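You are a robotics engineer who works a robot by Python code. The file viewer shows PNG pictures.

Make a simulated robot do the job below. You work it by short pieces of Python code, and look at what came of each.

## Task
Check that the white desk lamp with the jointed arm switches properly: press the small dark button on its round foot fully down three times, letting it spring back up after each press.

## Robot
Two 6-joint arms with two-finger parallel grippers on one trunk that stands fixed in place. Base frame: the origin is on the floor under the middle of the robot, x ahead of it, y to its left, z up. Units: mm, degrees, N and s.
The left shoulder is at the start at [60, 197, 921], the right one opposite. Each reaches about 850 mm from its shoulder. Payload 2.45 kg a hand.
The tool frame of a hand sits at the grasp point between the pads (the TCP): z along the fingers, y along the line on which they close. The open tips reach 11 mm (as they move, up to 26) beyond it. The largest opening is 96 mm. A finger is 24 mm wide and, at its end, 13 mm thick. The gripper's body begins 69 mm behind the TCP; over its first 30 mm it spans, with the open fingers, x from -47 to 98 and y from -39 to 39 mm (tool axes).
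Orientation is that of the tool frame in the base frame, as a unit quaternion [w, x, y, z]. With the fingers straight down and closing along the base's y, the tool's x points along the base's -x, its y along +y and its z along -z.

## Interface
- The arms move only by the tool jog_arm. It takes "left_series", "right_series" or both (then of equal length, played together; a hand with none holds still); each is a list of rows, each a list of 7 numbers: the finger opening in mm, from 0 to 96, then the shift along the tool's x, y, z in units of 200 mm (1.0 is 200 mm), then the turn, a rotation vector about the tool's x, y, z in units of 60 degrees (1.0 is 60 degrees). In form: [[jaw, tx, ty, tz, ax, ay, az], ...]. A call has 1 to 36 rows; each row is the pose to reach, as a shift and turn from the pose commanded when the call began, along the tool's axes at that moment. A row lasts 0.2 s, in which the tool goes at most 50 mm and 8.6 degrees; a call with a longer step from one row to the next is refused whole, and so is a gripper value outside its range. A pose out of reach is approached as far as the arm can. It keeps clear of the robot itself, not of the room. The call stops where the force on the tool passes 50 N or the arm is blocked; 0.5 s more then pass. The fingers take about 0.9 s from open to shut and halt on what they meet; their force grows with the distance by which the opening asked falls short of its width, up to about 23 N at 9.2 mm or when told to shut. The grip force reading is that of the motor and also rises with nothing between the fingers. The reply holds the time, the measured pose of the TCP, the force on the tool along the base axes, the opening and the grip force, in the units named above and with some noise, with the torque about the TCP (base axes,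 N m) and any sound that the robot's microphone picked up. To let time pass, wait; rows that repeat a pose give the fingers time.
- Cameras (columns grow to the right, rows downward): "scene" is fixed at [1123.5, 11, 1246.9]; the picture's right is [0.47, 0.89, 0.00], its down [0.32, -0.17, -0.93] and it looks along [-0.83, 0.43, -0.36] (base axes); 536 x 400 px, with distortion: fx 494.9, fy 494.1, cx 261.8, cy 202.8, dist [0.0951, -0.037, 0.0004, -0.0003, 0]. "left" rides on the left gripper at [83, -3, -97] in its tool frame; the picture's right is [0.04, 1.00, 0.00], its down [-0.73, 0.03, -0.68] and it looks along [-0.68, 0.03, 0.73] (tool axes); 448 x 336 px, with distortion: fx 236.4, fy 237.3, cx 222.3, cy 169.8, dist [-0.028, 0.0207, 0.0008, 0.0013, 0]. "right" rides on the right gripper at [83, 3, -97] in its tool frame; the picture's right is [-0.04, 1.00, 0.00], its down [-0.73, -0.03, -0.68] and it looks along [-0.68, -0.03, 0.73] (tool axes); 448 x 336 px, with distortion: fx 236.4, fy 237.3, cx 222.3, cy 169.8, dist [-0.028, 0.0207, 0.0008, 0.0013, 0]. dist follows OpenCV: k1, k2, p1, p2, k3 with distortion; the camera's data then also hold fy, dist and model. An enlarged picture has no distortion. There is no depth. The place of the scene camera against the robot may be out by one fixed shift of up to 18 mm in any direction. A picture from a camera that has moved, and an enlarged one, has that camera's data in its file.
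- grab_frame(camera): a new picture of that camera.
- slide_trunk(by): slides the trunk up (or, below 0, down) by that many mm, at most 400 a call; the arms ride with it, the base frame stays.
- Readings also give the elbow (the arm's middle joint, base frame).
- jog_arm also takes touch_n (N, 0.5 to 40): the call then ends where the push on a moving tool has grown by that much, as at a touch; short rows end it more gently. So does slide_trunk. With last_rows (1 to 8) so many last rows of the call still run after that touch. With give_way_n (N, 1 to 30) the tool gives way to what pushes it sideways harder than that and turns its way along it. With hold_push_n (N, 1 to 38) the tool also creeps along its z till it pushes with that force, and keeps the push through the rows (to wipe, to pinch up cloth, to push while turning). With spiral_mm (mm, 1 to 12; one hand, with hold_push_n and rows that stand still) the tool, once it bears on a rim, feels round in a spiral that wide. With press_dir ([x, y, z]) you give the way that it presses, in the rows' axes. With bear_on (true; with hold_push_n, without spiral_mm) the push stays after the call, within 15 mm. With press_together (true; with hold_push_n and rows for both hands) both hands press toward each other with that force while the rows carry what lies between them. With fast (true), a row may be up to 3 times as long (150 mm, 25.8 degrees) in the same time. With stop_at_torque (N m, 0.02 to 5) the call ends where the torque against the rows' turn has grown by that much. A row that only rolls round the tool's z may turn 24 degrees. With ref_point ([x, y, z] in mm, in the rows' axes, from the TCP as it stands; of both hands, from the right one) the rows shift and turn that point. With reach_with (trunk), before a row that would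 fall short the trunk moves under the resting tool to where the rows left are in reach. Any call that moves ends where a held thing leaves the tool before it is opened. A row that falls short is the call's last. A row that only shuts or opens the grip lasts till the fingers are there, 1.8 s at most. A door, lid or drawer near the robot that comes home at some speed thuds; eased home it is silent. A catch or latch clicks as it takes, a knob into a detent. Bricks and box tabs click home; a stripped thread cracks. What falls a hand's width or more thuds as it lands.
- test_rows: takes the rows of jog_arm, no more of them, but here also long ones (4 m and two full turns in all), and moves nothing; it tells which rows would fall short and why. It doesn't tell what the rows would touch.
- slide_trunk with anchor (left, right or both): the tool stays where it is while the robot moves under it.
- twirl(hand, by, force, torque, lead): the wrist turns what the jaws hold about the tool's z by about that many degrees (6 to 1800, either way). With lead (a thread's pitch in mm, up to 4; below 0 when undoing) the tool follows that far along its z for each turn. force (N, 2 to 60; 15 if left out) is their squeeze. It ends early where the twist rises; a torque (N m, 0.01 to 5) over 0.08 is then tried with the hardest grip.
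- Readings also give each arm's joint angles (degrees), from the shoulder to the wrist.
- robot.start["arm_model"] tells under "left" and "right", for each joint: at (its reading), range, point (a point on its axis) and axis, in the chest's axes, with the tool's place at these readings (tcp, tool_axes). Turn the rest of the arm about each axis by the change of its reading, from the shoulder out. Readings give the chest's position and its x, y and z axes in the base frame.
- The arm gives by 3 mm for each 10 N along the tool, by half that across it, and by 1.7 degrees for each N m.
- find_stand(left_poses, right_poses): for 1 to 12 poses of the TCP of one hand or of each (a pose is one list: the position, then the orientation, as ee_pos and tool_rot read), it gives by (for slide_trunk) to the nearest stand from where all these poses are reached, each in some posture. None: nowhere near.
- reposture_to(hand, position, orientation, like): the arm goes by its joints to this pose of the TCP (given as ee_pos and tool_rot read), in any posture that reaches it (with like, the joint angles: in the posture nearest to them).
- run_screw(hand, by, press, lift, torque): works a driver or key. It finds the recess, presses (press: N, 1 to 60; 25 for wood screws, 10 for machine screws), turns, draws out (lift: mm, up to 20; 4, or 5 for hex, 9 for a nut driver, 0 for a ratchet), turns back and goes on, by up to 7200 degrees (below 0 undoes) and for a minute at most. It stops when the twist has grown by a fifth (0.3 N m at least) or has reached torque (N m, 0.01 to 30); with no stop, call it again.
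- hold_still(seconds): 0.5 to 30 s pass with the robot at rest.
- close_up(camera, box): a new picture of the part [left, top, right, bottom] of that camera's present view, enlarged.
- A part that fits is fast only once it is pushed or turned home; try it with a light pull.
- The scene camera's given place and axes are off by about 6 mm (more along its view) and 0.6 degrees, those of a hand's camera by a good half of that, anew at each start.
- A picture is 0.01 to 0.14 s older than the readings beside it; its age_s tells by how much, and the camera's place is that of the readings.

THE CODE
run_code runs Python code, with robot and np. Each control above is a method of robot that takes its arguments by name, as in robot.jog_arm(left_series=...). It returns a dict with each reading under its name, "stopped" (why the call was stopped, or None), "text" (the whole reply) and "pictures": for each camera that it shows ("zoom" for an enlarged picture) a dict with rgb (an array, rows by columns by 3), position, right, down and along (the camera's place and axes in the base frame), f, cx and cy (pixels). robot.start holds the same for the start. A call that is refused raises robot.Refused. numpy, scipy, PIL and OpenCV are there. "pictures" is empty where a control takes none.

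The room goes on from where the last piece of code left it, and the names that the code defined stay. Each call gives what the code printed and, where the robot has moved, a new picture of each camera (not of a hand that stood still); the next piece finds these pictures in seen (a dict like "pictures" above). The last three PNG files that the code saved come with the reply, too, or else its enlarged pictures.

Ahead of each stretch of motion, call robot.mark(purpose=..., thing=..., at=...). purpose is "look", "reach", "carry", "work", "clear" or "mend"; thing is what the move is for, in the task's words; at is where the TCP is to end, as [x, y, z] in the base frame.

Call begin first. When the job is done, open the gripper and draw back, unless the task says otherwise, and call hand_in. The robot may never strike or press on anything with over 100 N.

Request:
begin()

```text
The code runs in /workdir/runs/start0.
clock: 0.0
left_ee_pos: [180.2, 558.8, 968.3]
left_tool_rot: [0.0, 0.0, 1.0, 0.0]
left_ft_force: [-0.4, 0.0, -0.6]
left_moment: [0.0, -0.04, 0.03]
left_gripper_width: 96.2
left_grasp_force: 0.2
left_joint angles: [64.0, -8.0, 0.0, 97.1, -9.0, 72.9, -62.8]
left_elbow: [53.4, 303.4, 1243.6]
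right_ee_pos: [504.4, 43.0, 1045.4]
right_tool_rot: [0.001, 0.0, 1.0, -0.001]
right_ft_force: [-0.7, 0.4, 0.6]
right_moment: [0.01, -0.01, 0.02]
right_gripper_width: 96.1
right_grasp_force: 0.1
right_joint angles: [-37.7, 49.8, 0.0, 36.3, -16.4, 105.9, 34.9]
right_elbow: [282.1, -103.7, 1155.9]
trunk travel left (down, up): [-396.0, 194.0]
chest position: [0.4, 0.9, 920.9]
chest axes: [[1.0, 0.0, -0.0004], [0.0, 1.0, 0.0], [0.0004, 0.0, 1.0]]
at 0 s; pictures: scene, right, left
```

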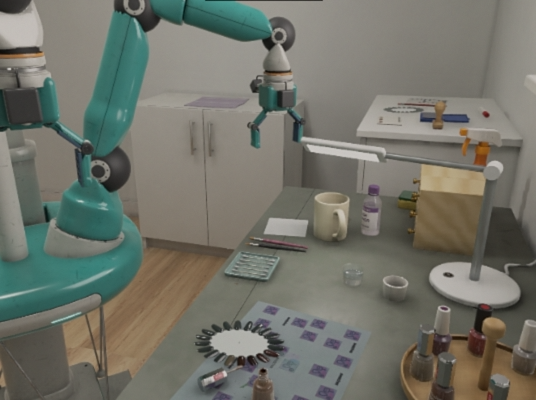

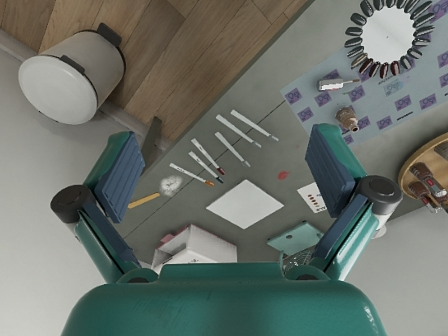

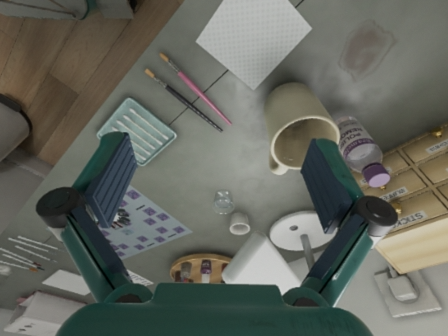

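```python
from PIL import Image
import cv2
S=robot.start
print(S.keys())
for k,p in S['pictures'].items():
    print(k,{a:(np.round(b,4).tolist() if not isinstance(b,str) else b) for a,b in p.items() if a!='rgb'})
z1=robot.close_up(camera='scene',box=[410,230,536,324])
z2=robot.close_up(camera='left',box=[250,190,350,265])
z3=robot.close_up(camera='scene',box=[270,110,536,310])
for i,z in enumerate([z1,z2,z3]):
    p=z['pictures']['zoom']
    print({a:(np.round(b,4).tolist() if not isinstance(b,str) else b) for a,b in p.items() if a!='rgb'}, p['rgb'].shape)
    Image.fromarray(p['rgb']).save(f'z{i}.png')
print(S['arm_model'])
```

```text
dict_keys(['stopped', 'text', 'clock', 'left_ee_pos', 'left_tool_rot', 'left_ft_force', 'left_moment', 'left_gripper_width', 'left_grasp_force', 'left_joint angles', 'left_elbow', 'right_ee_pos', 'right_tool_rot', 'right_ft_force', 'right_moment', 'right_gripper_width', 'right_grasp_force', 'right_joint angles', 'right_elbow', 'trunk travel left (down, up)', 'chest position', 'chest axes', 'pictures', 'arm_model'])
scene {'position': [1123.5, 11.0, 1246.9], 'right': [0.4653, 0.8852, 0.0], 'down': [0.3207, -0.1685, -0.9321], 'along': [-0.8251, 0.4337, -0.3623], 'f': 494.9, 'cx': 261.8, 'cy': 202.8, 'fy': 494.1, 'dist': [0.0951, -0.037, 0.0004, -0.0003, 0.0], 'model': 'radial', 'age_s': 0.126}
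right {'position': [422.5, 45.6, 1141.6], 'right': [0.0393, 0.9992, 0.0003], 'down': [0.7347, -0.0291, 0.6777], 'along': [0.6772, -0.0264, -0.7353], 'f': 236.4, 'cx': 222.3, 'cy': 169.8, 'fy': 237.3, 'dist': [-0.028, 0.0207, 0.0008, 0.0013, 0.0], 'model': 'radial', 'age_s': 0.034}
left {'position': [96.8, 554.6, 1064.2], 'right': [-0.0407, 0.9992, -0.0009], 'down': [0.734, 0.0305, 0.6785], 'along': [0.678, 0.0269, -0.7346], 'f': 236.4, 'cx': 222.3, 'cy': 169.8, 'fy': 237.3, 'dist': [-0.028, 0.0207, 0.0008, 0.0013, 0.0], 'model': 'radial', 'age_s': 0.039}
{'position': [1123.5, 11.0, 1246.9], 'right': [0.4653, 0.8852, 0.0], 'down': [0.3207, -0.1685, -0.9321], 'along': [-0.8251, 0.4337, -0.3623], 'f': 2099.1, 'cx': -610.1, 'cy': -112.7, 'age_s': 0.126} (396, 536, 3)
{'position': [96.8, 554.6, 1064.2], 'right': [-0.0407, 0.9992, -0.0009], 'down': [0.734, 0.0305, 0.6785], 'along': [0.678, 0.0269, -0.7346], 'f': 1046.3, 'cx': -121.5, 'cy': -89.2, 'age_s': 0.039} (333, 448, 3)
{'position': [1123.5, 11.0, 1246.9], 'right': [0.4653, 0.8852, 0.0], 'down': [0.3207, -0.1685, -0.9321], 'along': [-0.8251, 0.4337, -0.3623], 'f': 980.8, 'cx': -1.4, 'cy': 183.7, 'age_s': 0.126} (396, 536, 3)
{'left': {'at': [64.05, -7.97, 0.0, 97.06, -9.04, 72.94, -62.76], 'range': [[-129.0, 129.0], [-84.0, 118.0], [0.0, 0.0], [2.0, 147.0], [-164.0, 164.0], [-115.0, 115.0], [-172.0, 172.0]], 'point': [[59.7, 142.9, -147.0], [59.6, 197.1, 1.5], [53.5, 219.5, 99.2], [54.6, 303.0, 321.1], [94.2, 392.3, 327.8], [179.1, 557.1, 271.0], [179.2, 557.1, 201.0]], 'axis': [[-0.0004, 0.3429, 0.9394], [-0.8991, 0.4111, -0.1504], [0.0, 0.0, 0.0], [-0.8991, 0.4111, -0.1504], [-0.4377, -0.8499, 0.2933], [-0.8891, 0.4578, -0.0003], [-0.0003, 0.0, 1.0]], 'slides': [False, False, False, False, False, False, False], 'tcp':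 [179.2, 557.1, 49.3], 'tool_axes': [[-1.0, 0.0, -0.0003], [0.0, 1.0, 0.0], [0.0003, 0.0, -1.0]]}, 'right': {'at': [-37.72, 49.83, 0.0, 36.26, -16.36, 105.86, 34.88], 'range': [[-129.0, 129.0], [-84.0, 118.0], [0.0, 0.0], [2.0, 147.0], [-164.0, 164.0], [-115.0, 115.0], [-172.0, 172.0]], 'point': [[59.7, -143.0, -147.0], [59.6, -197.2, 1.5], [120.3, -175.3, 78.5], [280.0, -101.8, 237.5], [350.1, -65.2, 295.2], [503.1, 41.5, 348.3], [503.1, 41.5, 278.3]], 'axis': [[0.0004, 0.3429, -0.9394], [-0.612, 0.743, 0.271], [0.0, 0.0, 0.0], [-0.612, 0.743, 0.271], [0.789, 0.55, 0.2738], [-0.5719, 0.8203, 0.0002], [0.0003, 0.0004, -1.0]], 'slides': [False, False, False, False, False, False, False], 'tcp': [503.2, 41.6, 126.7], 'tool_axes': [[-1.0, 0.0, -0.0003], [0.0, 1.0, 0.0004], [0.0003, 0.0004, -1.0]]}}
at 0 s; pictures: z0.png, z1.png, z2.png
```

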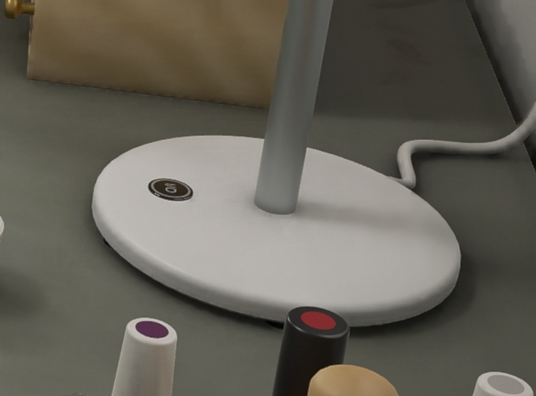

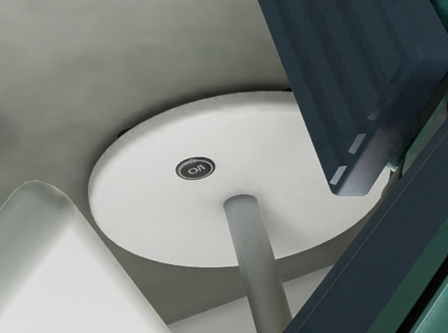

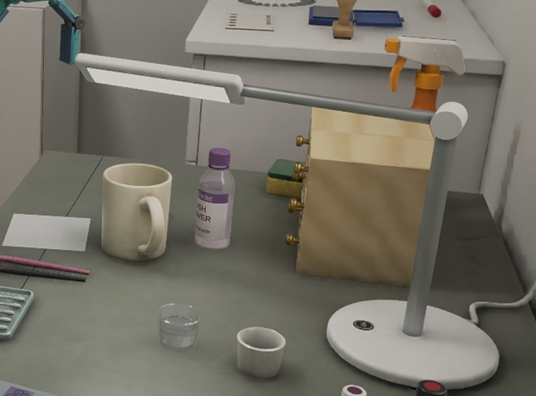

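```python
def ray(p,u,v):
    if 'dist' in p:
        K=np.array([[p['f'],0,p['cx']],[0,p.get('fy',p['f']),p['cy']],[0,0,1.]])
        x,y=cv2.undistortPoints(np.array([[[u,v]]],float),K,np.array(p['dist'],float))[0,0]
    else:
        x=(u-p['cx'])/p['f']; y=(v-p['cy'])/p.get('fy',p['f'])
    d=np.array(p['right'])*x+np.array(p['down'])*y+np.array(p['along'])
    return np.array(p['position'],float),d/np.linalg.norm(d)
def tri(*rs):
    A=np.zeros((3,3));b=np.zeros(3)
    for o,d in rs:
        M=np.eye(3)-np.outer(d,d);A+=M;b+=M@o
    x=np.linalg.solve(A,b)
    return np.round(x,1),[round(float(np.linalg.norm(np.cross(x-o,d))),1) for o,d in rs]
def atz(r,z):
    o,d=r;return np.round(o+d*(z-o[2])/d[2],1)
def proj(p,X):
    X=np.array(X,float)-np.array(p['position'])
    c=np.array([X@np.array(p['right']),X@np.array(p['down']),X@np.array(p['along'])])
    if 'dist' in p:
        K=np.array([[p['f'],0,p['cx']],[0,p.get('fy',p['f']),p['cy']],[0,0,1.]])
        return cv2.projectPoints(c.reshape(1,3),np.zeros(3),np.zeros(3),K,np.array(p['dist'],float))[0][0,0]
    return np.array([p['cx']+p['f']*c[0]/c[2],p['cy']+p['f']*c[1]/c[2]])
Z0,Z1,Z2=[z['pictures']['zoom'] for z in (z1,z2,z3)]
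print('button',tri(ray(Z0,171,188),ray(Z1,195.5,169)))
print('post base',tri(ray(Z0,276,205),ray(Z1,241,205)))
zs=[robot.close_up(camera='left',box=[200,205,330,302]),robot.close_up(camera='scene',box=[290,115,400,197]),robot.close_up(camera='scene',box=[428,259,470,291])]
for i,z in enumerate(zs):
    Image.fromarray(z['pictures']['zoom']['rgb']).resize((896,664),Image.LANCZOS).save(f'y{i}.png')
Y=[z['pictures']['zoom'] for z in zs]
print([y['rgb'].shape for y in Y])
```

```text
button (array([536.6, 728.5, 767.8]), [2.0, 2.0])
post base (array([568.9, 760.4, 767. ]), [2.3, 2.3])
[(333, 448, 3), (396, 536, 3), (396, 536, 3)]
at 0 s; pictures: y0.png, y1.png, y2.png
```

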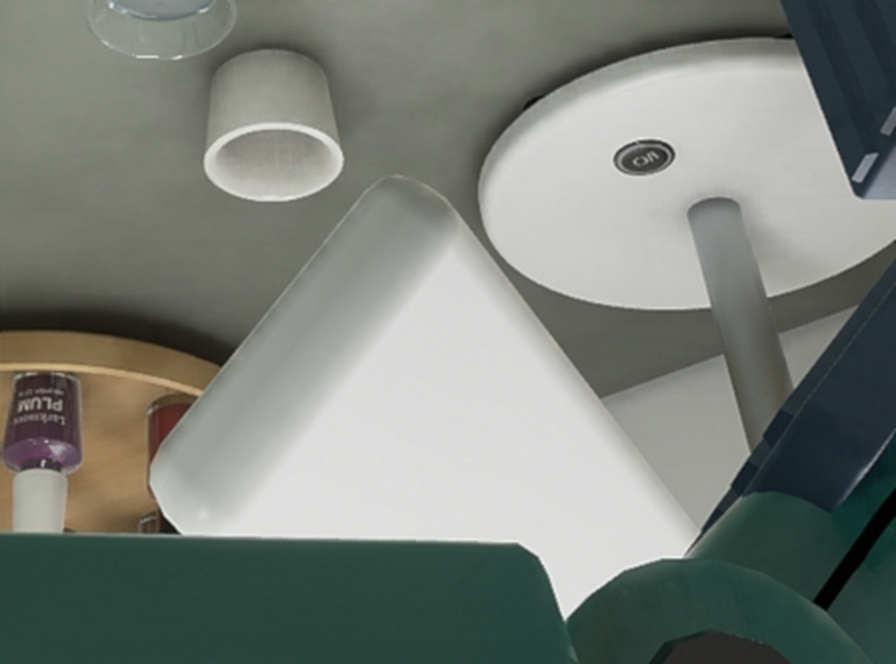

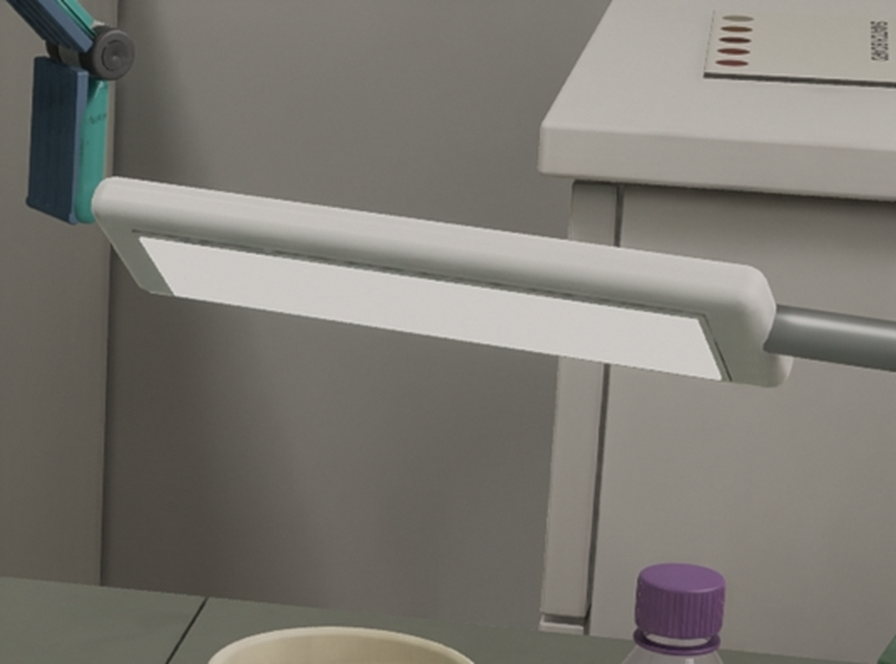

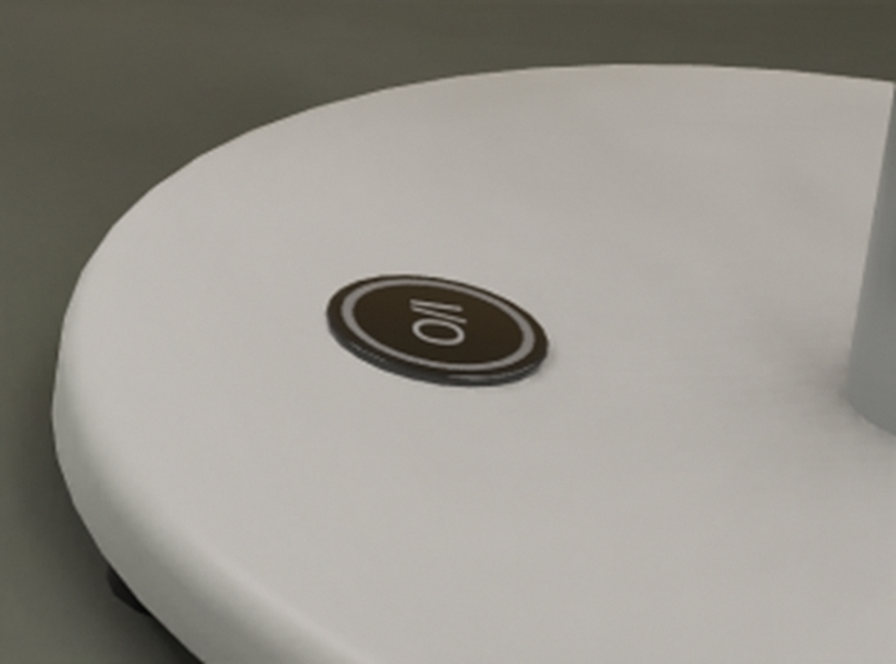

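```python
L0=S['pictures']['left'];SC=S['pictures']['scene']
def y0(u,v): return ray(Y[0],u/2,v*333/664)
def y1(u,v): return ray(Y[1],u*536/896,v*396/664)
def y2(u,v): return ray(Y[2],u*536/896,v*396/664)
print('head far-low corner',tri(y0(400,190),y1(152,285)))
print('head near-up corner',tri(y0(175,490),y1(108,195)))
print('button',tri(y0(644.5,158),y2(438,325)))
for q in [(327,315),(549,340),(410,274),(465,377)]: print('btn edge',atz(y2(*q),768))
# joint above post
o,d=ray(Z2,446,120)
t=((np.array([569,760])-o[:2])@d[:2])/(d[:2]@d[:2]);print('joint',o+t*d)
print('white cup rim',tri(y0(274,162),ray(Z2,261,338)))
print('glass',tri(ray(L0,223.5,205),ray(Z2,179,311)))
print('mug rim',tri(ray(L0,305,144),ray(Z2,137,176)))
print('bottle cap',tri(ray(L0,379,179),ray(Z2,219.5,152)))
for q in [(93,200),(461,262),(230,136),(330,312)]: print('foot edge',atz(ray(Z0,*q),765))
for q in [(297,272),(410,285)]: print('drawer bottom',atz(ray(Z2,*q),748))
for q in [(283,187),(165,355),(500,207)]: print('desk',atz(ray(SC,*q),748))
Image.fromarray(L0['rgb']).resize((1344,1008),Image.LANCZOS).save('a.png')
Image.fromarray(SC['rgb']).resize((1340,1000),Image.LANCZOS).save('b.png')
```

```text
head far-low corner (array([248.4, 585.8, 965.6]), [2.2, 2.2])
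head near-up corner (array([259.7, 562.5, 994.5]), [0.9, 0.9])
button (array([536.5, 728.6, 767.6]), [2.1, 2.1])
btn edge [532.1 716.6 768. ]
btn edge [545.2 731.4 768. ]
btn edge [530.1 729.5 768. ]
btn edge [546.6 719.1 768. ]
joint [565.84670786 757.64487267 981.34073113]
white cup rim (array([525.1, 606.6, 779.5]), [2.8, 2.8])
glass (array([448.1, 569.3, 779.6]), [2.0, 2.0])
mug rim (array([253.9, 653.3, 843.2]), [3.3, 3.3])
bottle cap (array([284.4, 745.6, 866.7]), [1.8, 1.8])
foot edge [525.9 689.  765. ]
foot edge [640.  790.6 765. ]
foot edge [511.  793.9 765. ]
foot edge [640.8 707.4 765. ]
drawer bottom [391.5 780.1 748. ]
drawer bottom [474.2 867.9 748. ]
desk [-100.   726.7  748. ]
desk [492.2 174.3 748. ]
desk [ 310.9 1157.7  748. ]
at 0 s; pictures: a.png, b.png
```

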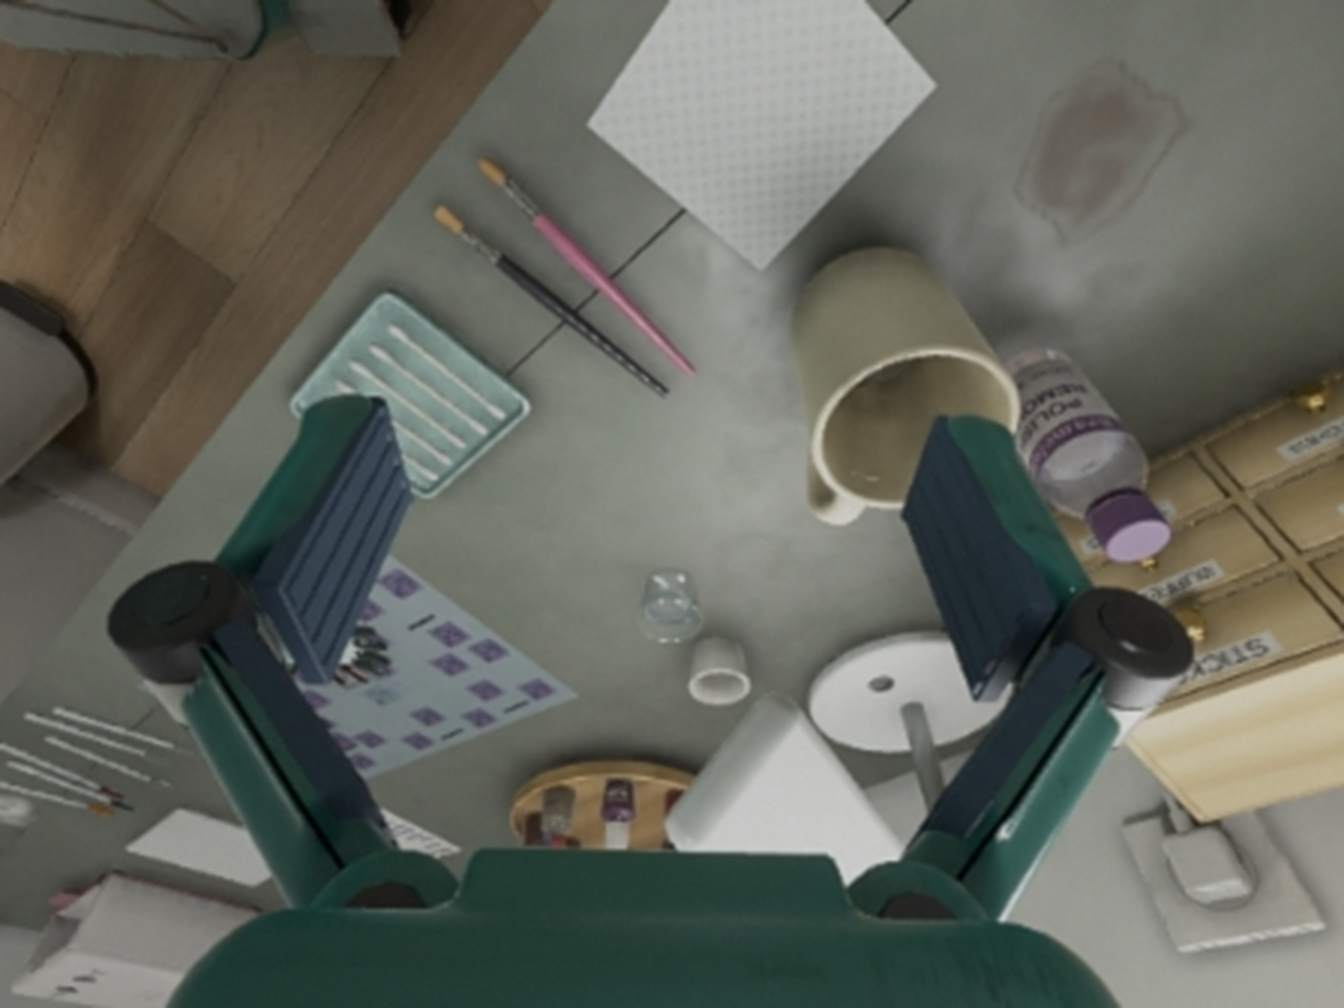

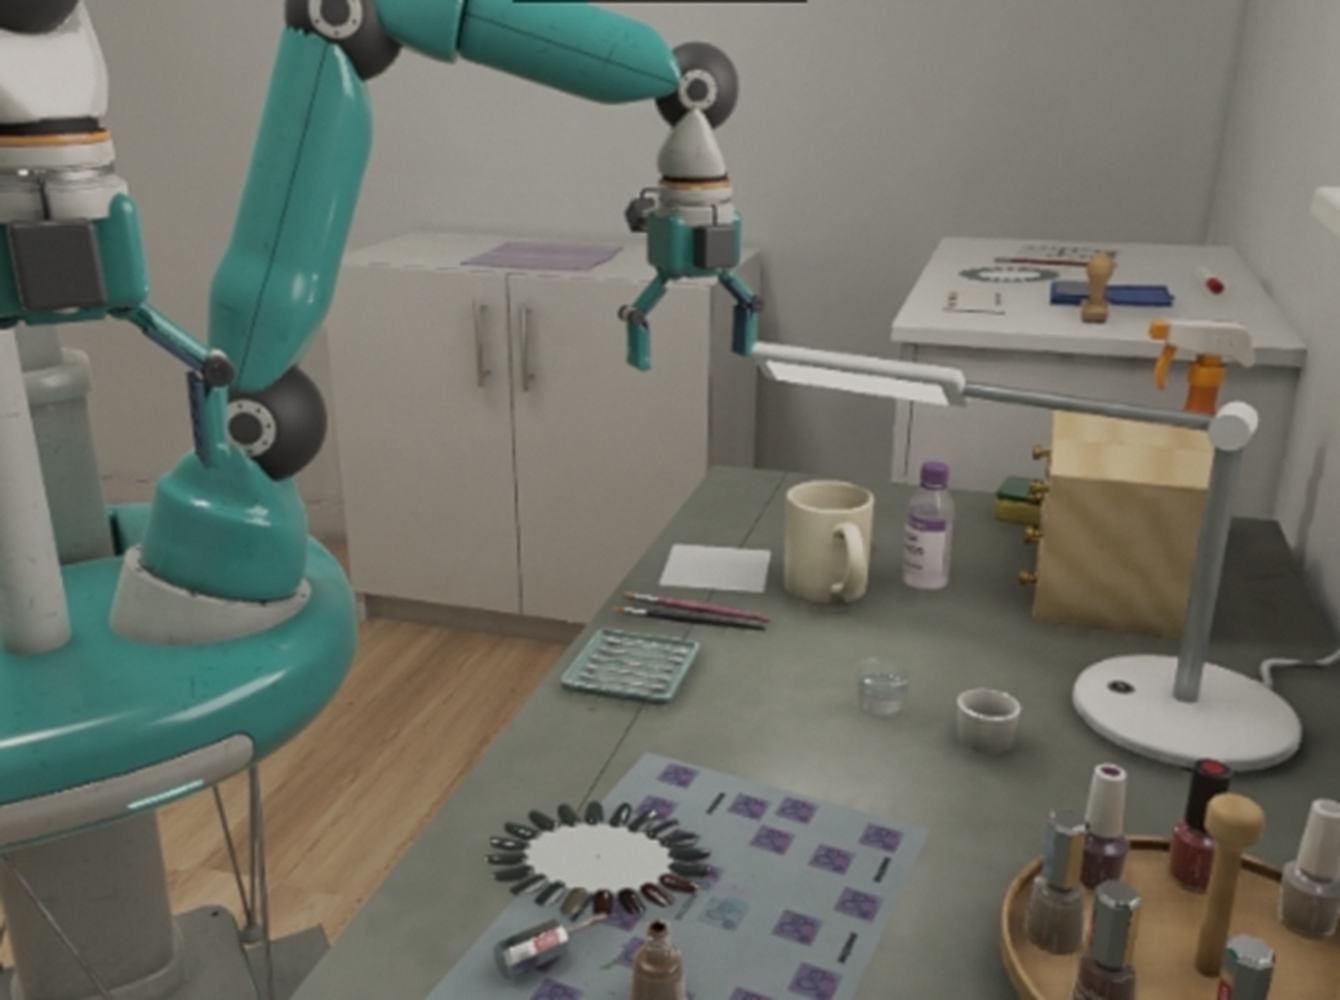

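```python
def plane(r1,r2):
    n=np.cross(r1[1],r2[1]);return n/np.linalg.norm(n)
n1=plane(y0(450,203),y0(695,535)); n2=plane(y1(150,292),y1(770,387))
d=np.cross(n1,n2);d/=np.linalg.norm(d);print('head edge dir',d,np.degrees(np.arctan2(d[1],d[0])))
zs=[robot.close_up(camera='scene',box=[45,125,135,192]),robot.close_up(camera='scene',box=[232,95,322,162]),robot.close_up(camera='scene',box=[195,5,395,155])]
F=[z['pictures']['zoom'] for z in zs]
for i,z in enumerate(F):
    Image.fromarray(z['rgb']).resize((1072,792),Image.LANCZOS).save(f'f{i}.png')
```

```text
head edge dir [0.86376954 0.50387045 0.00409303] 30.25667876571721
at 0 s; pictures: f0.png, f1.png, f2.png
```

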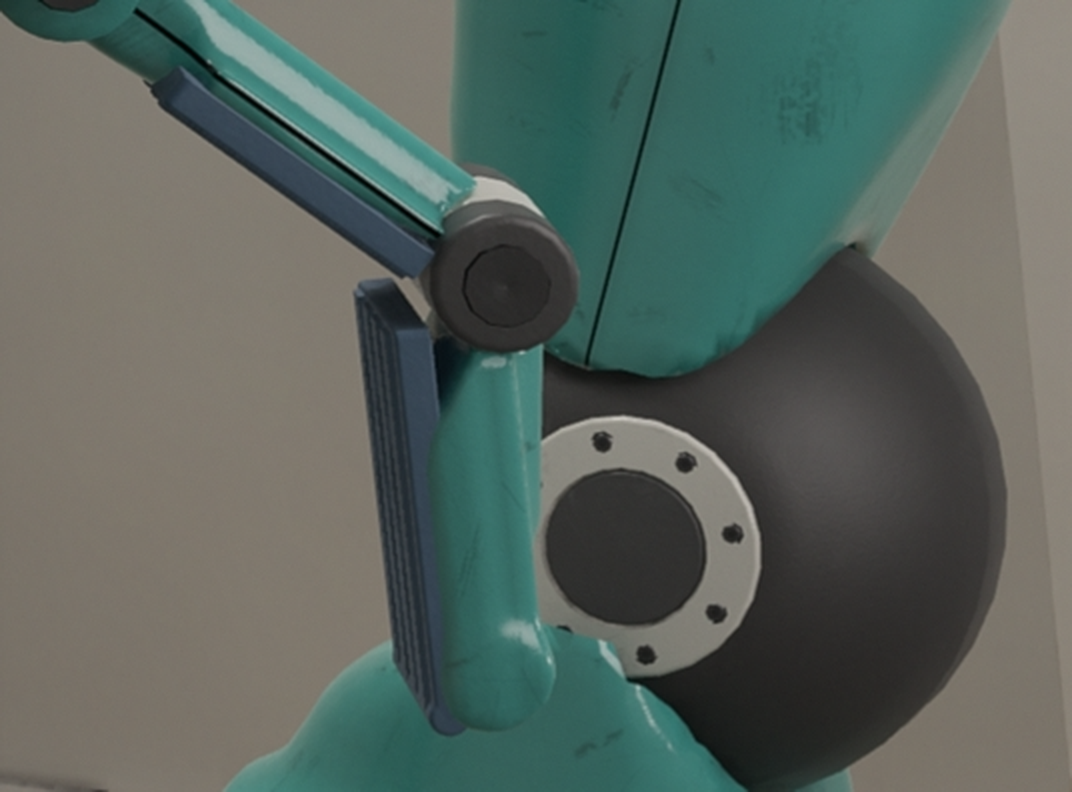

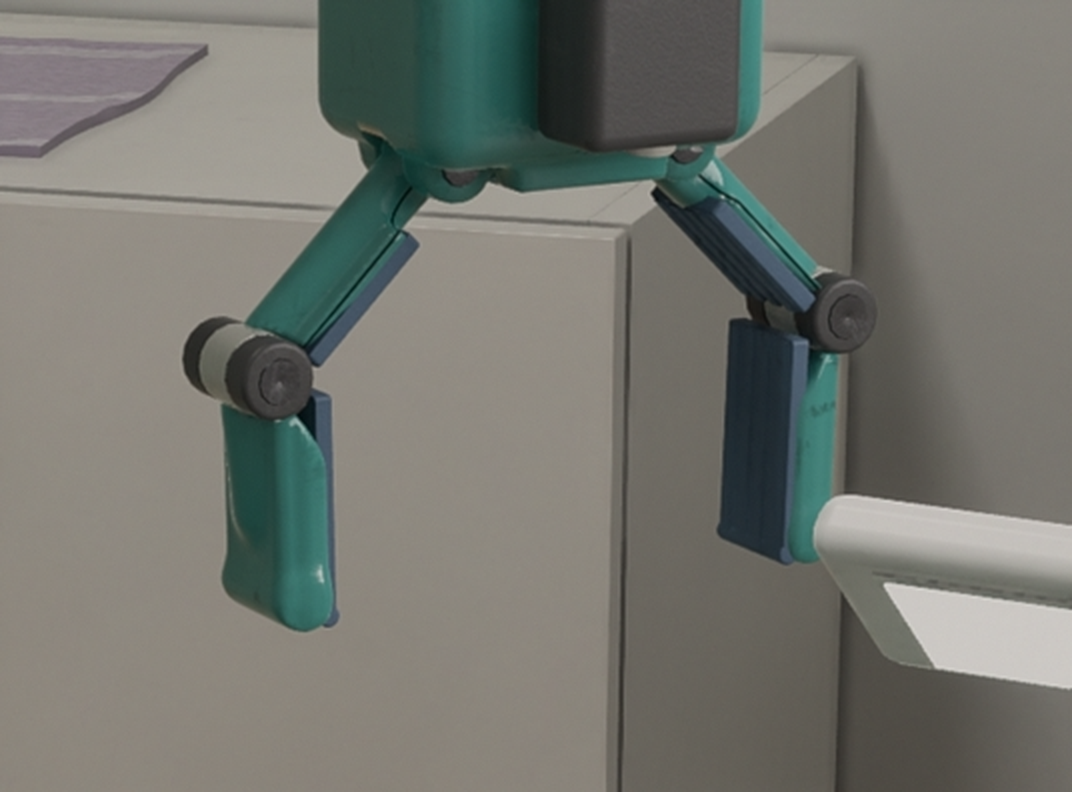

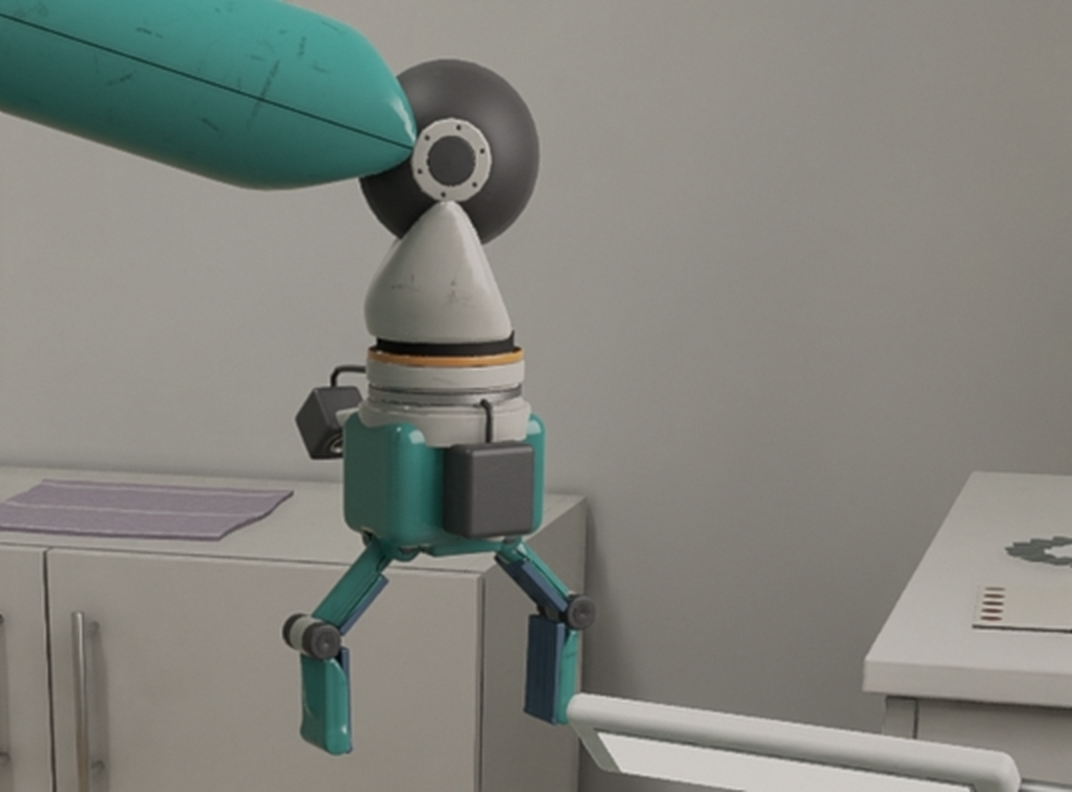

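```python
from scipy.spatial.transform import Rotation as Ro, Slerp
from scipy.optimize import least_squares
from scipy.interpolate import CubicSpline
def q2R(q): return Ro.from_quat([q[1],q[2],q[3],q[0]])
def R2q(R): q=R.as_quat(); return [q[3],q[0],q[1],q[2]]
pL=np.array(S['left_ee_pos']);RL=q2R(S['left_tool_rot'])
pR=np.array(S['right_ee_pos']);RR=q2R(S['right_tool_rot'])
for t in [(12,48,11),(-12,48,11),(-12,-48,11)]: print('L',t,proj(F[1],pL+RL.apply(t))*2)
for t in [(12,48,11),(-12,48,11)]: print('R',t,proj(F[0],pR+RR.apply(t))*2)
print('px/mm',2*F[1]['f']/1130,2*F[0]['f']/620)
M=S['arm_model']['left'];CH=np.array(S['chest position'])
def fk(q,ch=CH):
    R=Ro.identity();t=np.zeros(3);pts=[]
    for i in range(7):
        p=np.array(M['point'][i]);a=np.array(M['axis'][i])
        pts.append(R.apply(p)+t+ch)
        Ri=Ro.from_rotvec(a*np.radians(q[i]-M['at'][i]))
        t=R.apply(p-Ri.apply(p))+t;R=R*Ri
    return R.apply(M['tcp'])+t+ch,R*Ro.from_matrix(np.array(M['tool_axes']).T),np.array(pts)
idx=[0,1,3,4,5,6]
def ik(p,R,q0):
    def f(x):
        q=np.zeros(7);q[idx]=x;a,b,_=fk(q)
        return np.r_[a-p,200*(b*R.inv()).as_rotvec()]
    rg=np.array(M['range'])[idx]
    r=least_squares(f,np.array(q0)[idx],bounds=(rg[:,0],rg[:,1]))
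    q=np.zeros(7);q[idx]=r.x;return q,np.linalg.norm(r.fun)
def seg(a,b,n=14): return np.linspace(np.array(a,float),np.array(b,float),n)
OBS={'head':(seg((262,579,980),(395,657,980),25),24),'larm':(seg((395,657,980),(566,758,981),30),7),'joint':(seg((560,768,981),(573,746,981)),18),
 'post':(seg((569,760,767),(566,758,981),40),11),'mug':(seg((254,653,760),(254,653,820)),50),'handle':(seg((300,635,770),(300,635,820)),22),'bottle':(seg((284,746,760),(284,746,850)),24),
 'cup':(seg((525,607,750),(525,607,762)),28),'glass':(seg((448,569,750),(448,569,764)),26),'box':(seg((391,780,750),(391,780,910)),10)}
def body(p,R,q,w):
    _,_,pts=fk(q)
    T=lambda a,b:p+R.apply(seg(a,b))
    return {'upper':(seg(pts[1],pts[3]),62),'fore':(seg(pts[4],pts[5]),50),'wrist':(T((0,0,-222),(0,0,-110)),46),'grip':(T((-10,0,-110),(-10,0,-90)),50),
      'cam':(T((83,0,-100),(83,0,-110)),25),'f1':(T((0,w/2+7,10),(0,w/2+10,-35)),15),'f2':(T((0,-w/2-7,10),(0,-w/2-10,-35)),15)}
def clear(p,R,q,w):
    out=[]
    for a,(A,ra) in body(p,R,q,w).items():
        for b,(B,rb) in OBS.items():
            out.append((round(float(np.min(np.linalg.norm(A[:,None]-B[None],axis=2))-ra-rb)),a,b))
    return sorted(out)[:3]
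def orient(g,az):
    g=np.array(g,float);g/=np.linalg.norm(g)
    s=np.sqrt(1-g[2]**2);zb=np.array([s*np.cos(np.radians(az)),s*np.sin(np.radians(az)),-g[2]])
    return Ro.align_vectors([[0,0,-1],zb],[g,[0,0,1]])[0],g
B=np.array([536.5,728.6,767.6])
for g in [(0.35,-0.5,0.79),(0.38,-0.55,0.74)]:
  for az in [70,80,90]:
    R,gg=orient(g,az);c=np.array([7,-8,20.5])+5*gg
    for h in [0,35]:
        p=B+[0,0,h]-R.apply(c);q,e=ik(p,R,M['at'])
        print(g,az,h,np.round(p),np.round(q),round(e,1),clear(p,R,q,0))
```

```text
L (12, 48, 11) [778.27533158 577.94200356]
L (-12, 48, 11) [843.57290176 605.65210085]
L (-12, -48, 11) [404.7296862  667.16060286]
R (12, 48, 11) [478.10444865 753.34799239]
R (-12, 48, 11) [518.22710062 821.42382649]
px/mm 5.193274336283186 9.476451612903226
(0.35, -0.5, 0.79) 70 0 [536. 724. 795.] [ 40.  48.   0.  52. -50.  40.   0.] 0.0 [(15, 'f1', 'post'), (19, 'f2', 'post'), (30, 'fore', 'head')]
(0.35, -0.5, 0.79) 70 35 [536. 724. 830.] [ 39.  46.   0.  50. -46.  44.  -4.] 0.0 [(14, 'f1', 'post'), (19, 'f2', 'post'), (26, 'wrist', 'larm')]
(0.35, -0.5, 0.79) 80 0 [537. 724. 795.] [ 38.  52.   0.  44. -52.  49.   9.] 0.0 [(16, 'f1', 'post'), (18, 'f2', 'post'), (30, 'grip', 'post')]
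(0.35, -0.5, 0.79) 80 35 [537. 724. 830.] [ 37.  50.   0.  41. -49.  53.   5.] 0.0 [(15, 'f1', 'post'), (18, 'f2', 'post'), (30, 'grip', 'post')]
(0.35, -0.5, 0.79) 90 0 [538. 724. 795.] [ 36.  60.   0.  28. -51.  61.  12.] 0.0 [(17, 'f1', 'post'), (17, 'f2', 'post'), (27, 'grip', 'post')]
(0.35, -0.5, 0.79) 90 35 [538. 724. 830.] [ 35.  61.   0.  20. -49.  66.   7.] 0.0 [(16, 'f1', 'post'), (17, 'f2', 'post'), (26, 'grip', 'post')]
(0.38, -0.55, 0.74) 70 0 [536. 723. 795.] [ 39.  46.   0.  59. -61.  35.  12.] 0.0 [(16, 'f1', 'post'), (20, 'f2', 'post'), (37, 'fore', 'head')]
(0.38, -0.55, 0.74) 70 35 [536. 723. 830.] [ 38.  43.   0.  58. -57.  38.   7.] 0.0 [(15, 'f1', 'post'), (20, 'f2', 'post'), (35, 'grip', 'larm')]
(0.38, -0.55, 0.74) 80 0 [537. 723. 795.] [ 37.  50.   0.  51. -62.  45.  19.] 0.0 [(17, 'f1', 'post'), (19, 'f2', 'post'), (38, 'grip', 'post')]
(0.38, -0.55, 0.74) 80 35 [537. 723. 830.] [ 36.  48.   0.  50. -59.  48.  14.] 0.0 [(16, 'f1', 'post'), (19, 'f2', 'post'), (37, 'grip', 'post')]
(0.38, -0.55, 0.74) 90 0 [538. 723. 795.] [ 35.  57.   0.  38. -60.  56.  21.] 0.0 [(18, 'f1', 'post'), (18, 'f2', 'post'), (34, 'grip', 'post')]
(0.38, -0.55, 0.74) 90 35 [538. 723. 830.] [ 35.  55.   0.  36. -58.  60.  17.] 0.0 [(17, 'f1', 'post'), (18, 'f2', 'post'), (34, 'grip', 'post')]
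at 0 s; pictures: none, as the robot has not moved
```

```python
def corr(r,x): return r[0]+x[:3],Ro.from_rotvec(np.radians(x[3:6])).apply(r[1])
known=[(ray(F[1],721/2,537/2),pL+RL.apply((12,48,11))),(ray(F[1],785/2,563/2),pL+RL.apply((-12,48,11))),(ray(F[1],341/2,626/2),pL+RL.apply((-12,-48,11))),
 (ray(F[0],394/2,668/2),pR+RR.apply((12,48,11))),(ray(F[0],434/2,737/2),pR+RR.apply((-12,48,11)))]
pairs={'button':(y2(438,325),y0(644.5,158)),'post':(ray(Z0,276,205),ray(Z1,241,205)),'cup':(ray(Z2,261,338),y0(274,162)),'mug':(ray(Z2,137,176),ray(L0,305,144)),'bottle':(ray(Z2,219.5,152),ray(L0,379,179))}
def res(x):
    o=[]
    for r,X in known:
        a,d=corr(r,x);o+=list(np.cross(X-a,d)/1.0)
    for r,l in pairs.values():
        a,d=corr(r,x);b,e=corr(l,x[6:]);n=np.cross(d,e);o.append((a-b)@n/np.linalg.norm(n)/1.0)
    return np.r_[o,x[:3]/10,x[3:6]/0.4,x[6:9]/2.2,x[9:]/0.22]
fit=least_squares(res,np.zeros(12));XS=fit.x;print(np.round(XS,2),np.round(fit.fun,1))
pairs2=dict(pairs,hl=(y1(152,285),y0(400,190)),hu=(y1(108,195),y0(175,490)),glass=(ray(Z2,179,311),ray(L0,223.5,205)))
for k,(r,l) in pairs2.items(): print(k,tri(corr(r,XS),corr(l,XS[6:])))
```

```text
[ 6.07  2.99 -7.17  0.25 -0.14 -0.24  0.01 -0.27 -0.88 -0.06  0.03  0.02] [ 0.2  0.1 -0.3  0.3  0.3 -0.2 -0.4 -0.4  0.6  0.   0.3 -0.   0.  -0.1
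 -0.1 -0.3  0.5 -0.3  0.1  0.2  0.6  0.3 -0.7  0.6 -0.3 -0.6  0.  -0.1
 -0.4 -0.3  0.1  0.1]
button (array([546.9, 733.7, 761.1]), [0.2, 0.2])
post (array([579.4, 765.8, 760.7]), [0.3, 0.3])
cup (array([536. , 609.7, 773.4]), [0.2, 0.2])
mug (array([261.6, 659.8, 834.4]), [0.0, 0.0])
bottle (array([292.4, 754.2, 858.6]), [0.1, 0.1])
hl (array([260.6, 589.5, 958.5]), [0.0, 0.0])
hu (array([275.1, 564.4, 988.4]), [1.0, 1.0])
glass (array([458.4, 572.3, 772.9]), [1.8, 1.8])
at 0 s; pictures: none, as the robot has not moved
```

```python
B=np.array([546.9,733.7,761.1])
OBS={k:(v[0]+[11,4,-7],v[1]) for k,v in OBS.items()}
Rf,gg=orient((0.38,-0.55,0.74),77);c=np.array([7,-8,20.5])+5*gg
pf=B+[0,0,28]-Rf.apply(c)
W=np.array([pL,(205,512,962),(275,478,940),(370,505,895),(460,595,850),(520,685,826),pf])
s=np.r_[0,np.cumsum(np.linalg.norm(np.diff(W,axis=0),axis=1))];print(s[-1],pf,R2q(Rf),np.degrees((Rf*RL.inv()).magnitude()))
cs=CubicSpline(s/s[-1],W,bc_type='natural');sl=Slerp([0,1],Ro.concatenate([RL,Rf]))
N=22
v=np.minimum(1,np.minimum((np.arange(N)+1)/3.5,(N-np.arange(N))/6));u=np.cumsum(v)/v.sum()
def row(p0,R0,p,R,w): return [float(w)]+(R0.inv().apply(p-p0)/200).tolist()+(np.degrees((R0.inv()*R).as_rotvec())/60).tolist()
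rows=[];q=M['at']
for i,t in enumerate(u):
    a=np.clip((t-0.05)/0.8,0,1);a=a*a*(3-2*a)
    p=cs(t);R=sl(a);w=max(0,96-12*(i+1))
    q,e=ik(p,R,q);rows.append(row(pL,RL,p,R,w))
    print(i,np.round(p),np.round(q),round(e,1),clear(p,R,q,min(96,w+24)))
print(robot.test_rows(left_series=rows)['text'])
```

```text
539.8105597863498 [546.7521338  727.67320539 816.39138583] [np.float64(0.14504483723147243), np.float64(-0.1752078297883245), np.float64(0.9166918418413649), np.float64(0.32854265883572437)] 47.105709671640795
0 [183. 551. 968.] [ 63.  -9.   0.  99. -10.  72. -61.] 0.0 [(46, 'grip', 'head'), (54, 'f1', 'head'), (71, 'wrist', 'head')]
1 [190. 535. 966.] [ 60. -10.   0. 102. -10.  71. -58.] 0.0 [(44, 'f1', 'head'), (46, 'grip', 'head'), (70, 'wrist', 'head')]
2 [203. 514. 962.] [ 55. -12.   0. 106. -12.  70. -53.] 0.0 [(33, 'f1', 'head'), (47, 'grip', 'head'), (70, 'wrist', 'head')]
3 [225. 495. 956.] [ 49. -13.   0. 109. -15.  68. -44.] 0.0 [(27, 'f1', 'head'), (49, 'grip', 'head'), (70, 'wrist', 'head')]
4 [252. 483. 948.] [ 42. -12.   0. 111. -18.  64. -35.] 0.0 [(28, 'f1', 'head'), (51, 'grip', 'head'), (69, 'wrist', 'head')]
5 [280. 478. 938.] [ 37. -10.   0. 113. -22.  60. -26.] 0.0 [(37, 'f1', 'head'), (54, 'grip', 'head'), (69, 'wrist', 'head')]
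6 [308. 479. 926.] [ 33.  -7.   0. 113. -27.  56. -17.] 0.0 [(49, 'f1', 'head'), (58, 'grip', 'head'), (70, 'wrist', 'head')]
7 [334. 486. 914.] [ 31.  -3.   0. 113. -33.  52.  -8.] 0.0 [(62, 'grip', 'head'), (63, 'f1', 'head'), (71, 'wrist', 'head')]
8 [359. 498. 901.] [ 29.   1.   0. 112. -40.  48.   2.] 0.0 [(66, 'grip', 'head'), (70, 'f1', 'head'), (73, 'wrist', 'head')]
9 [382. 513. 889.] [ 28.   5.   0. 111. -48.  45.  11.] 0.0 [(68, 'grip', 'head'), (73, 'cam', 'head'), (75, 'f1', 'head')]
10 [403. 531. 878.] [ 28.   9.   0. 109. -56.  44.  20.] 0.0 [(69, 'grip', 'head'), (72, 'cam', 'head'), (76, 'wrist', 'head')]
11 [423. 550. 868.] [ 29.  13.   0. 106. -63.  43.  28.] 0.0 [(62, 'f2', 'glass'), (68, 'grip', 'head'), (74, 'cam', 'head')]
12 [442. 572. 858.] [ 29.  18.   0. 102. -69.  42.  34.] 0.0 [(44, 'f2', 'glass'), (66, 'f1', 'glass'), (66, 'grip', 'head')]
13 [459. 594. 850.] [ 30.  22.   0.  98. -74.  42.  38.] 0.0 [(36, 'f2', 'glass'), (62, 'grip', 'head'), (63, 'f1', 'glass')]
14 [476. 618. 843.] [ 31.  26.   0.  92. -76.  42.  39.] 0.0 [(41, 'f2', 'glass'), (44, 'f2', 'cup'), (57, 'grip', 'head')]
15 [492. 642. 836.] [ 33.  31.   0.  85. -75.  42.  37.] 0.0 [(33, 'f2', 'cup'), (55, 'grip', 'head'), (56, 'f2', 'glass')]
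16 [508. 666. 830.] [ 34.  35.   0.  77. -72.  42.  32.] 0.0 [(34, 'f2', 'cup'), (54, 'grip', 'head'), (54, 'wrist', 'head')]
17 [521. 687. 826.] [ 35.  39.   0.  69. -68.  42.  26.] 0.0 [(43, 'f2', 'cup'), (53, 'wrist', 'head'), (55, 'grip', 'larm')]
18 [531. 703. 822.] [ 36.  43.   0.  61. -64.  43.  20.] 0.0 [(41, 'f1', 'post'), (50, 'grip', 'larm'), (52, 'f2', 'cup')]
19 [539. 715. 819.] [ 36.  46.   0.  55. -61.  44.  16.] 0.0 [(28, 'f1', 'post'), (38, 'f2', 'post'), (46, 'grip', 'larm')]
20 [544. 724. 817.] [ 37.  49.   0.  50. -58.  45.  12.] 0.0 [(20, 'f1', 'post'), (28, 'f2', 'post'), (42, 'grip', 'post')]
21 [547. 728. 816.] [ 37.  50.   0.  47. -57.  46.  11.] 0.0 [(16, 'f1', 'post'), (23, 'f2', 'post'), (38, 'grip', 'post')]
every row is in reach
at 0 s; pictures: scene
```

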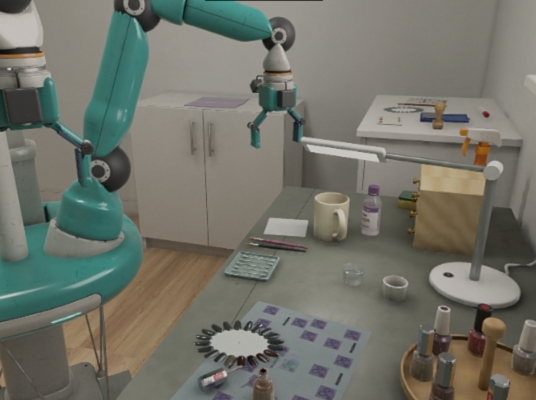

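```python
robot.mark(purpose='reach',thing='small dark button on the round foot of the white desk lamp',at=[float(x) for x in pf])
r=robot.jog_arm(left_series=rows);print(r['text'])
pc,Rc=pf.copy(),Rf
G=[robot.close_up(camera='scene',box=[405,228,495,295])['pictures']['zoom'],robot.close_up(camera='left',box=[170,85,280,167])['pictures']['zoom']]
for i,z in enumerate(G):
    im=Image.fromarray(z['rgb']);im.resize((im.width*2,im.height*2),Image.LANCZOS).save(f'g{i}.png')
print(proj(G[1],B)*2)
```

```text
clock: 5.5
left_ee_pos: [545.9, 726.3, 817.9]
left_tool_rot: [0.145, -0.176, 0.917, 0.329]
left_ft_force: [0.4, -0.3, -0.4]
left_moment: [0.02, -0.02, 0.0]
left_gripper_width: 0.0
left_grasp_force: 18.2
left_joint angles: [36.9, 49.7, 0.0, 47.2, -56.9, 46.1, 10.5]
left_elbow: [281.4, 421.0, 1041.0]
right_ee_pos: [503.5, 41.4, 1044.7]
right_tool_rot: [0.0, 0.0, 1.0, -0.001]
right_ft_force: [0.3, 1.1, -0.1]
right_moment: [-0.01, -0.02, 0.0]
right_gripper_width: 96.1
right_grasp_force: 0.1
right_joint angles: [-37.7, 50.0, 0.0, 36.1, -16.4, 105.9, 34.8]
right_elbow: [277.7, -102.1, 1157.8]
left joints allow a turn about the tool's z of: [180.0, -160.0]
trunk travel left (down, up): [-396.0, 194.0]
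chest position: [0.5, 0.9, 920.9]
chest axes: [[1.0, 0.0, -0.0006], [0.0, 1.0, 0.0], [0.0006, 0.0, 1.0]]
[82.65656261 21.7323845 ]
at 5 s; pictures: scene, left, g0.png, g1.png
```

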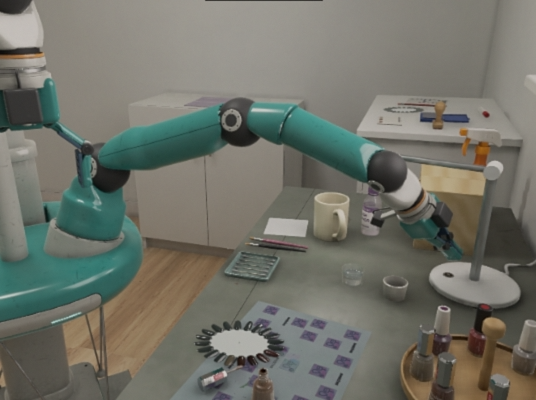

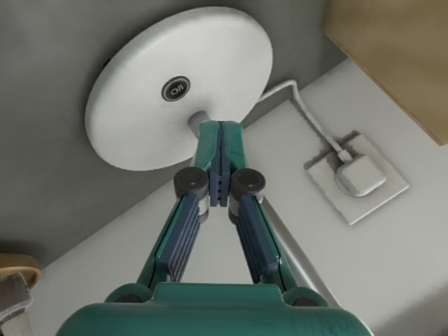

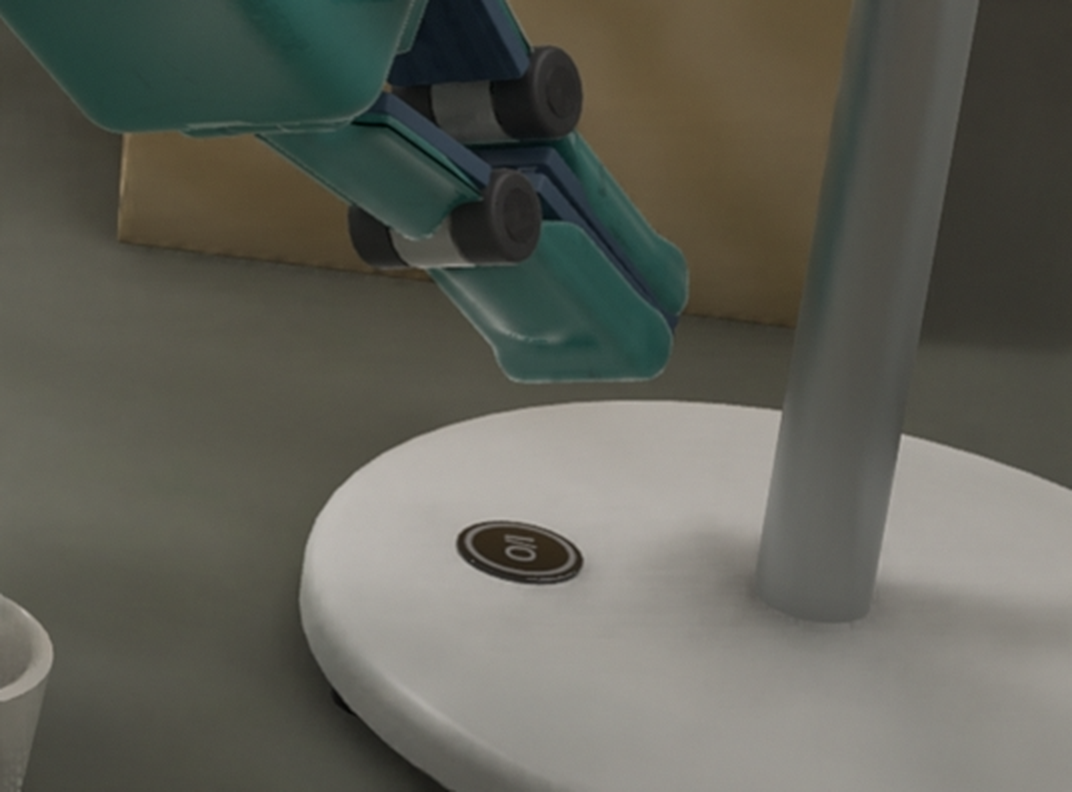

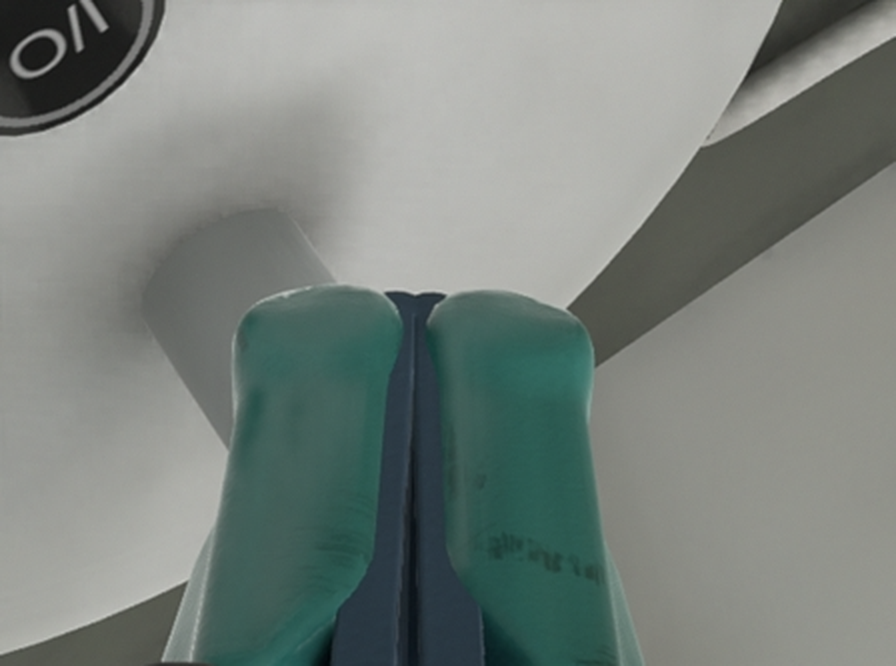

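```python
H=robot.close_up(camera='left',box=[145,65,255,147])['pictures']['zoom']
pm=np.array(r['left_ee_pos']);Rm=q2R(r['left_tool_rot'])
def blob(z,seed,thr):
    g=cv2.cvtColor(z['rgb'],cv2.COLOR_RGB2GRAY)
    cn,_=cv2.findContours((g<thr).astype(np.uint8),cv2.RETR_LIST,cv2.CHAIN_APPROX_NONE)
    cn=[k for k in cn if cv2.pointPolygonTest(k,tuple(map(float,seed)),False)>0 and cv2.contourArea(k)<20000]
    return cv2.fitEllipse(max(cn,key=cv2.contourArea))
eH=blob(H,proj(H,B),120);eG=blob(G[0],(260,275),120);print(eH,eG)
rs=corr(ray(G[0],eG[0][0],eG[0][1]-1.2),XS);rh=ray(H,*eH[0])
print(tri(rs,rh),tri(rs,rh,corr(y0(644.5,158),XS[6:])))
# corner ball centre
ball=tri(corr(ray(G[0],524/2,355/2),XS),ray(G[1],290/2,347/2));print('ball',ball,Rm.inv().apply(ball[0]-pm))
def projS(z,X):
    Rr=Ro.from_rotvec(np.radians(XS[3:6]));zz=dict(z,position=np.array(z['position'])+XS[:3],right=Rr.apply(z['right']),down=Rr.apply(z['down']),along=Rr.apply(z['along']))
    return proj(zz,X)
for nm,z,pr in [('h0',G[0],projS),('h1',H,proj)]:
    im=cv2.resize(z['rgb'],None,fx=2,fy=2,interpolation=cv2.INTER_CUBIC)
    for X,col in [(B,(255,0,0)),(pm+Rm.apply(c),(255,255,0)),(pm+Rm.apply([7,-8,20.5]),(0,0,255))]+[(pm+Rm.apply([a,b,25.5]),(255,0,255)) for a in(-12,12) for b in (-13,0,13)]:
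        cv2.circle(im,tuple(int(round(v)) for v in pr(z,X)*2),3,col,-1)
    Image.fromarray(im).save(nm+'.png')
print(H['position'],pm+Rm.apply([83,-3,-97]))
```

```text
((125.39342498779297, 96.70919799804688), (88.57337951660156, 129.21359252929688), 54.67162322998047) ((259.5912170410156, 276.08258056640625), (29.10648536682129, 64.61603546142578), 100.90345001220703)
(array([548. , 731.4, 761.5]), [0.9, 0.9]) (array([547.6, 732.6, 760.9]), [0.7, 1.6, 1.2])
ball (array([544.5, 730. , 796.3]), [0.5, 0.5]) [ 8.65045394 -8.66142703 18.23072485]
[458.8 643.5 856.4] [458.23019555 641.87602851 856.54710113]
at 5 s; pictures: h0.png, h1.png
```

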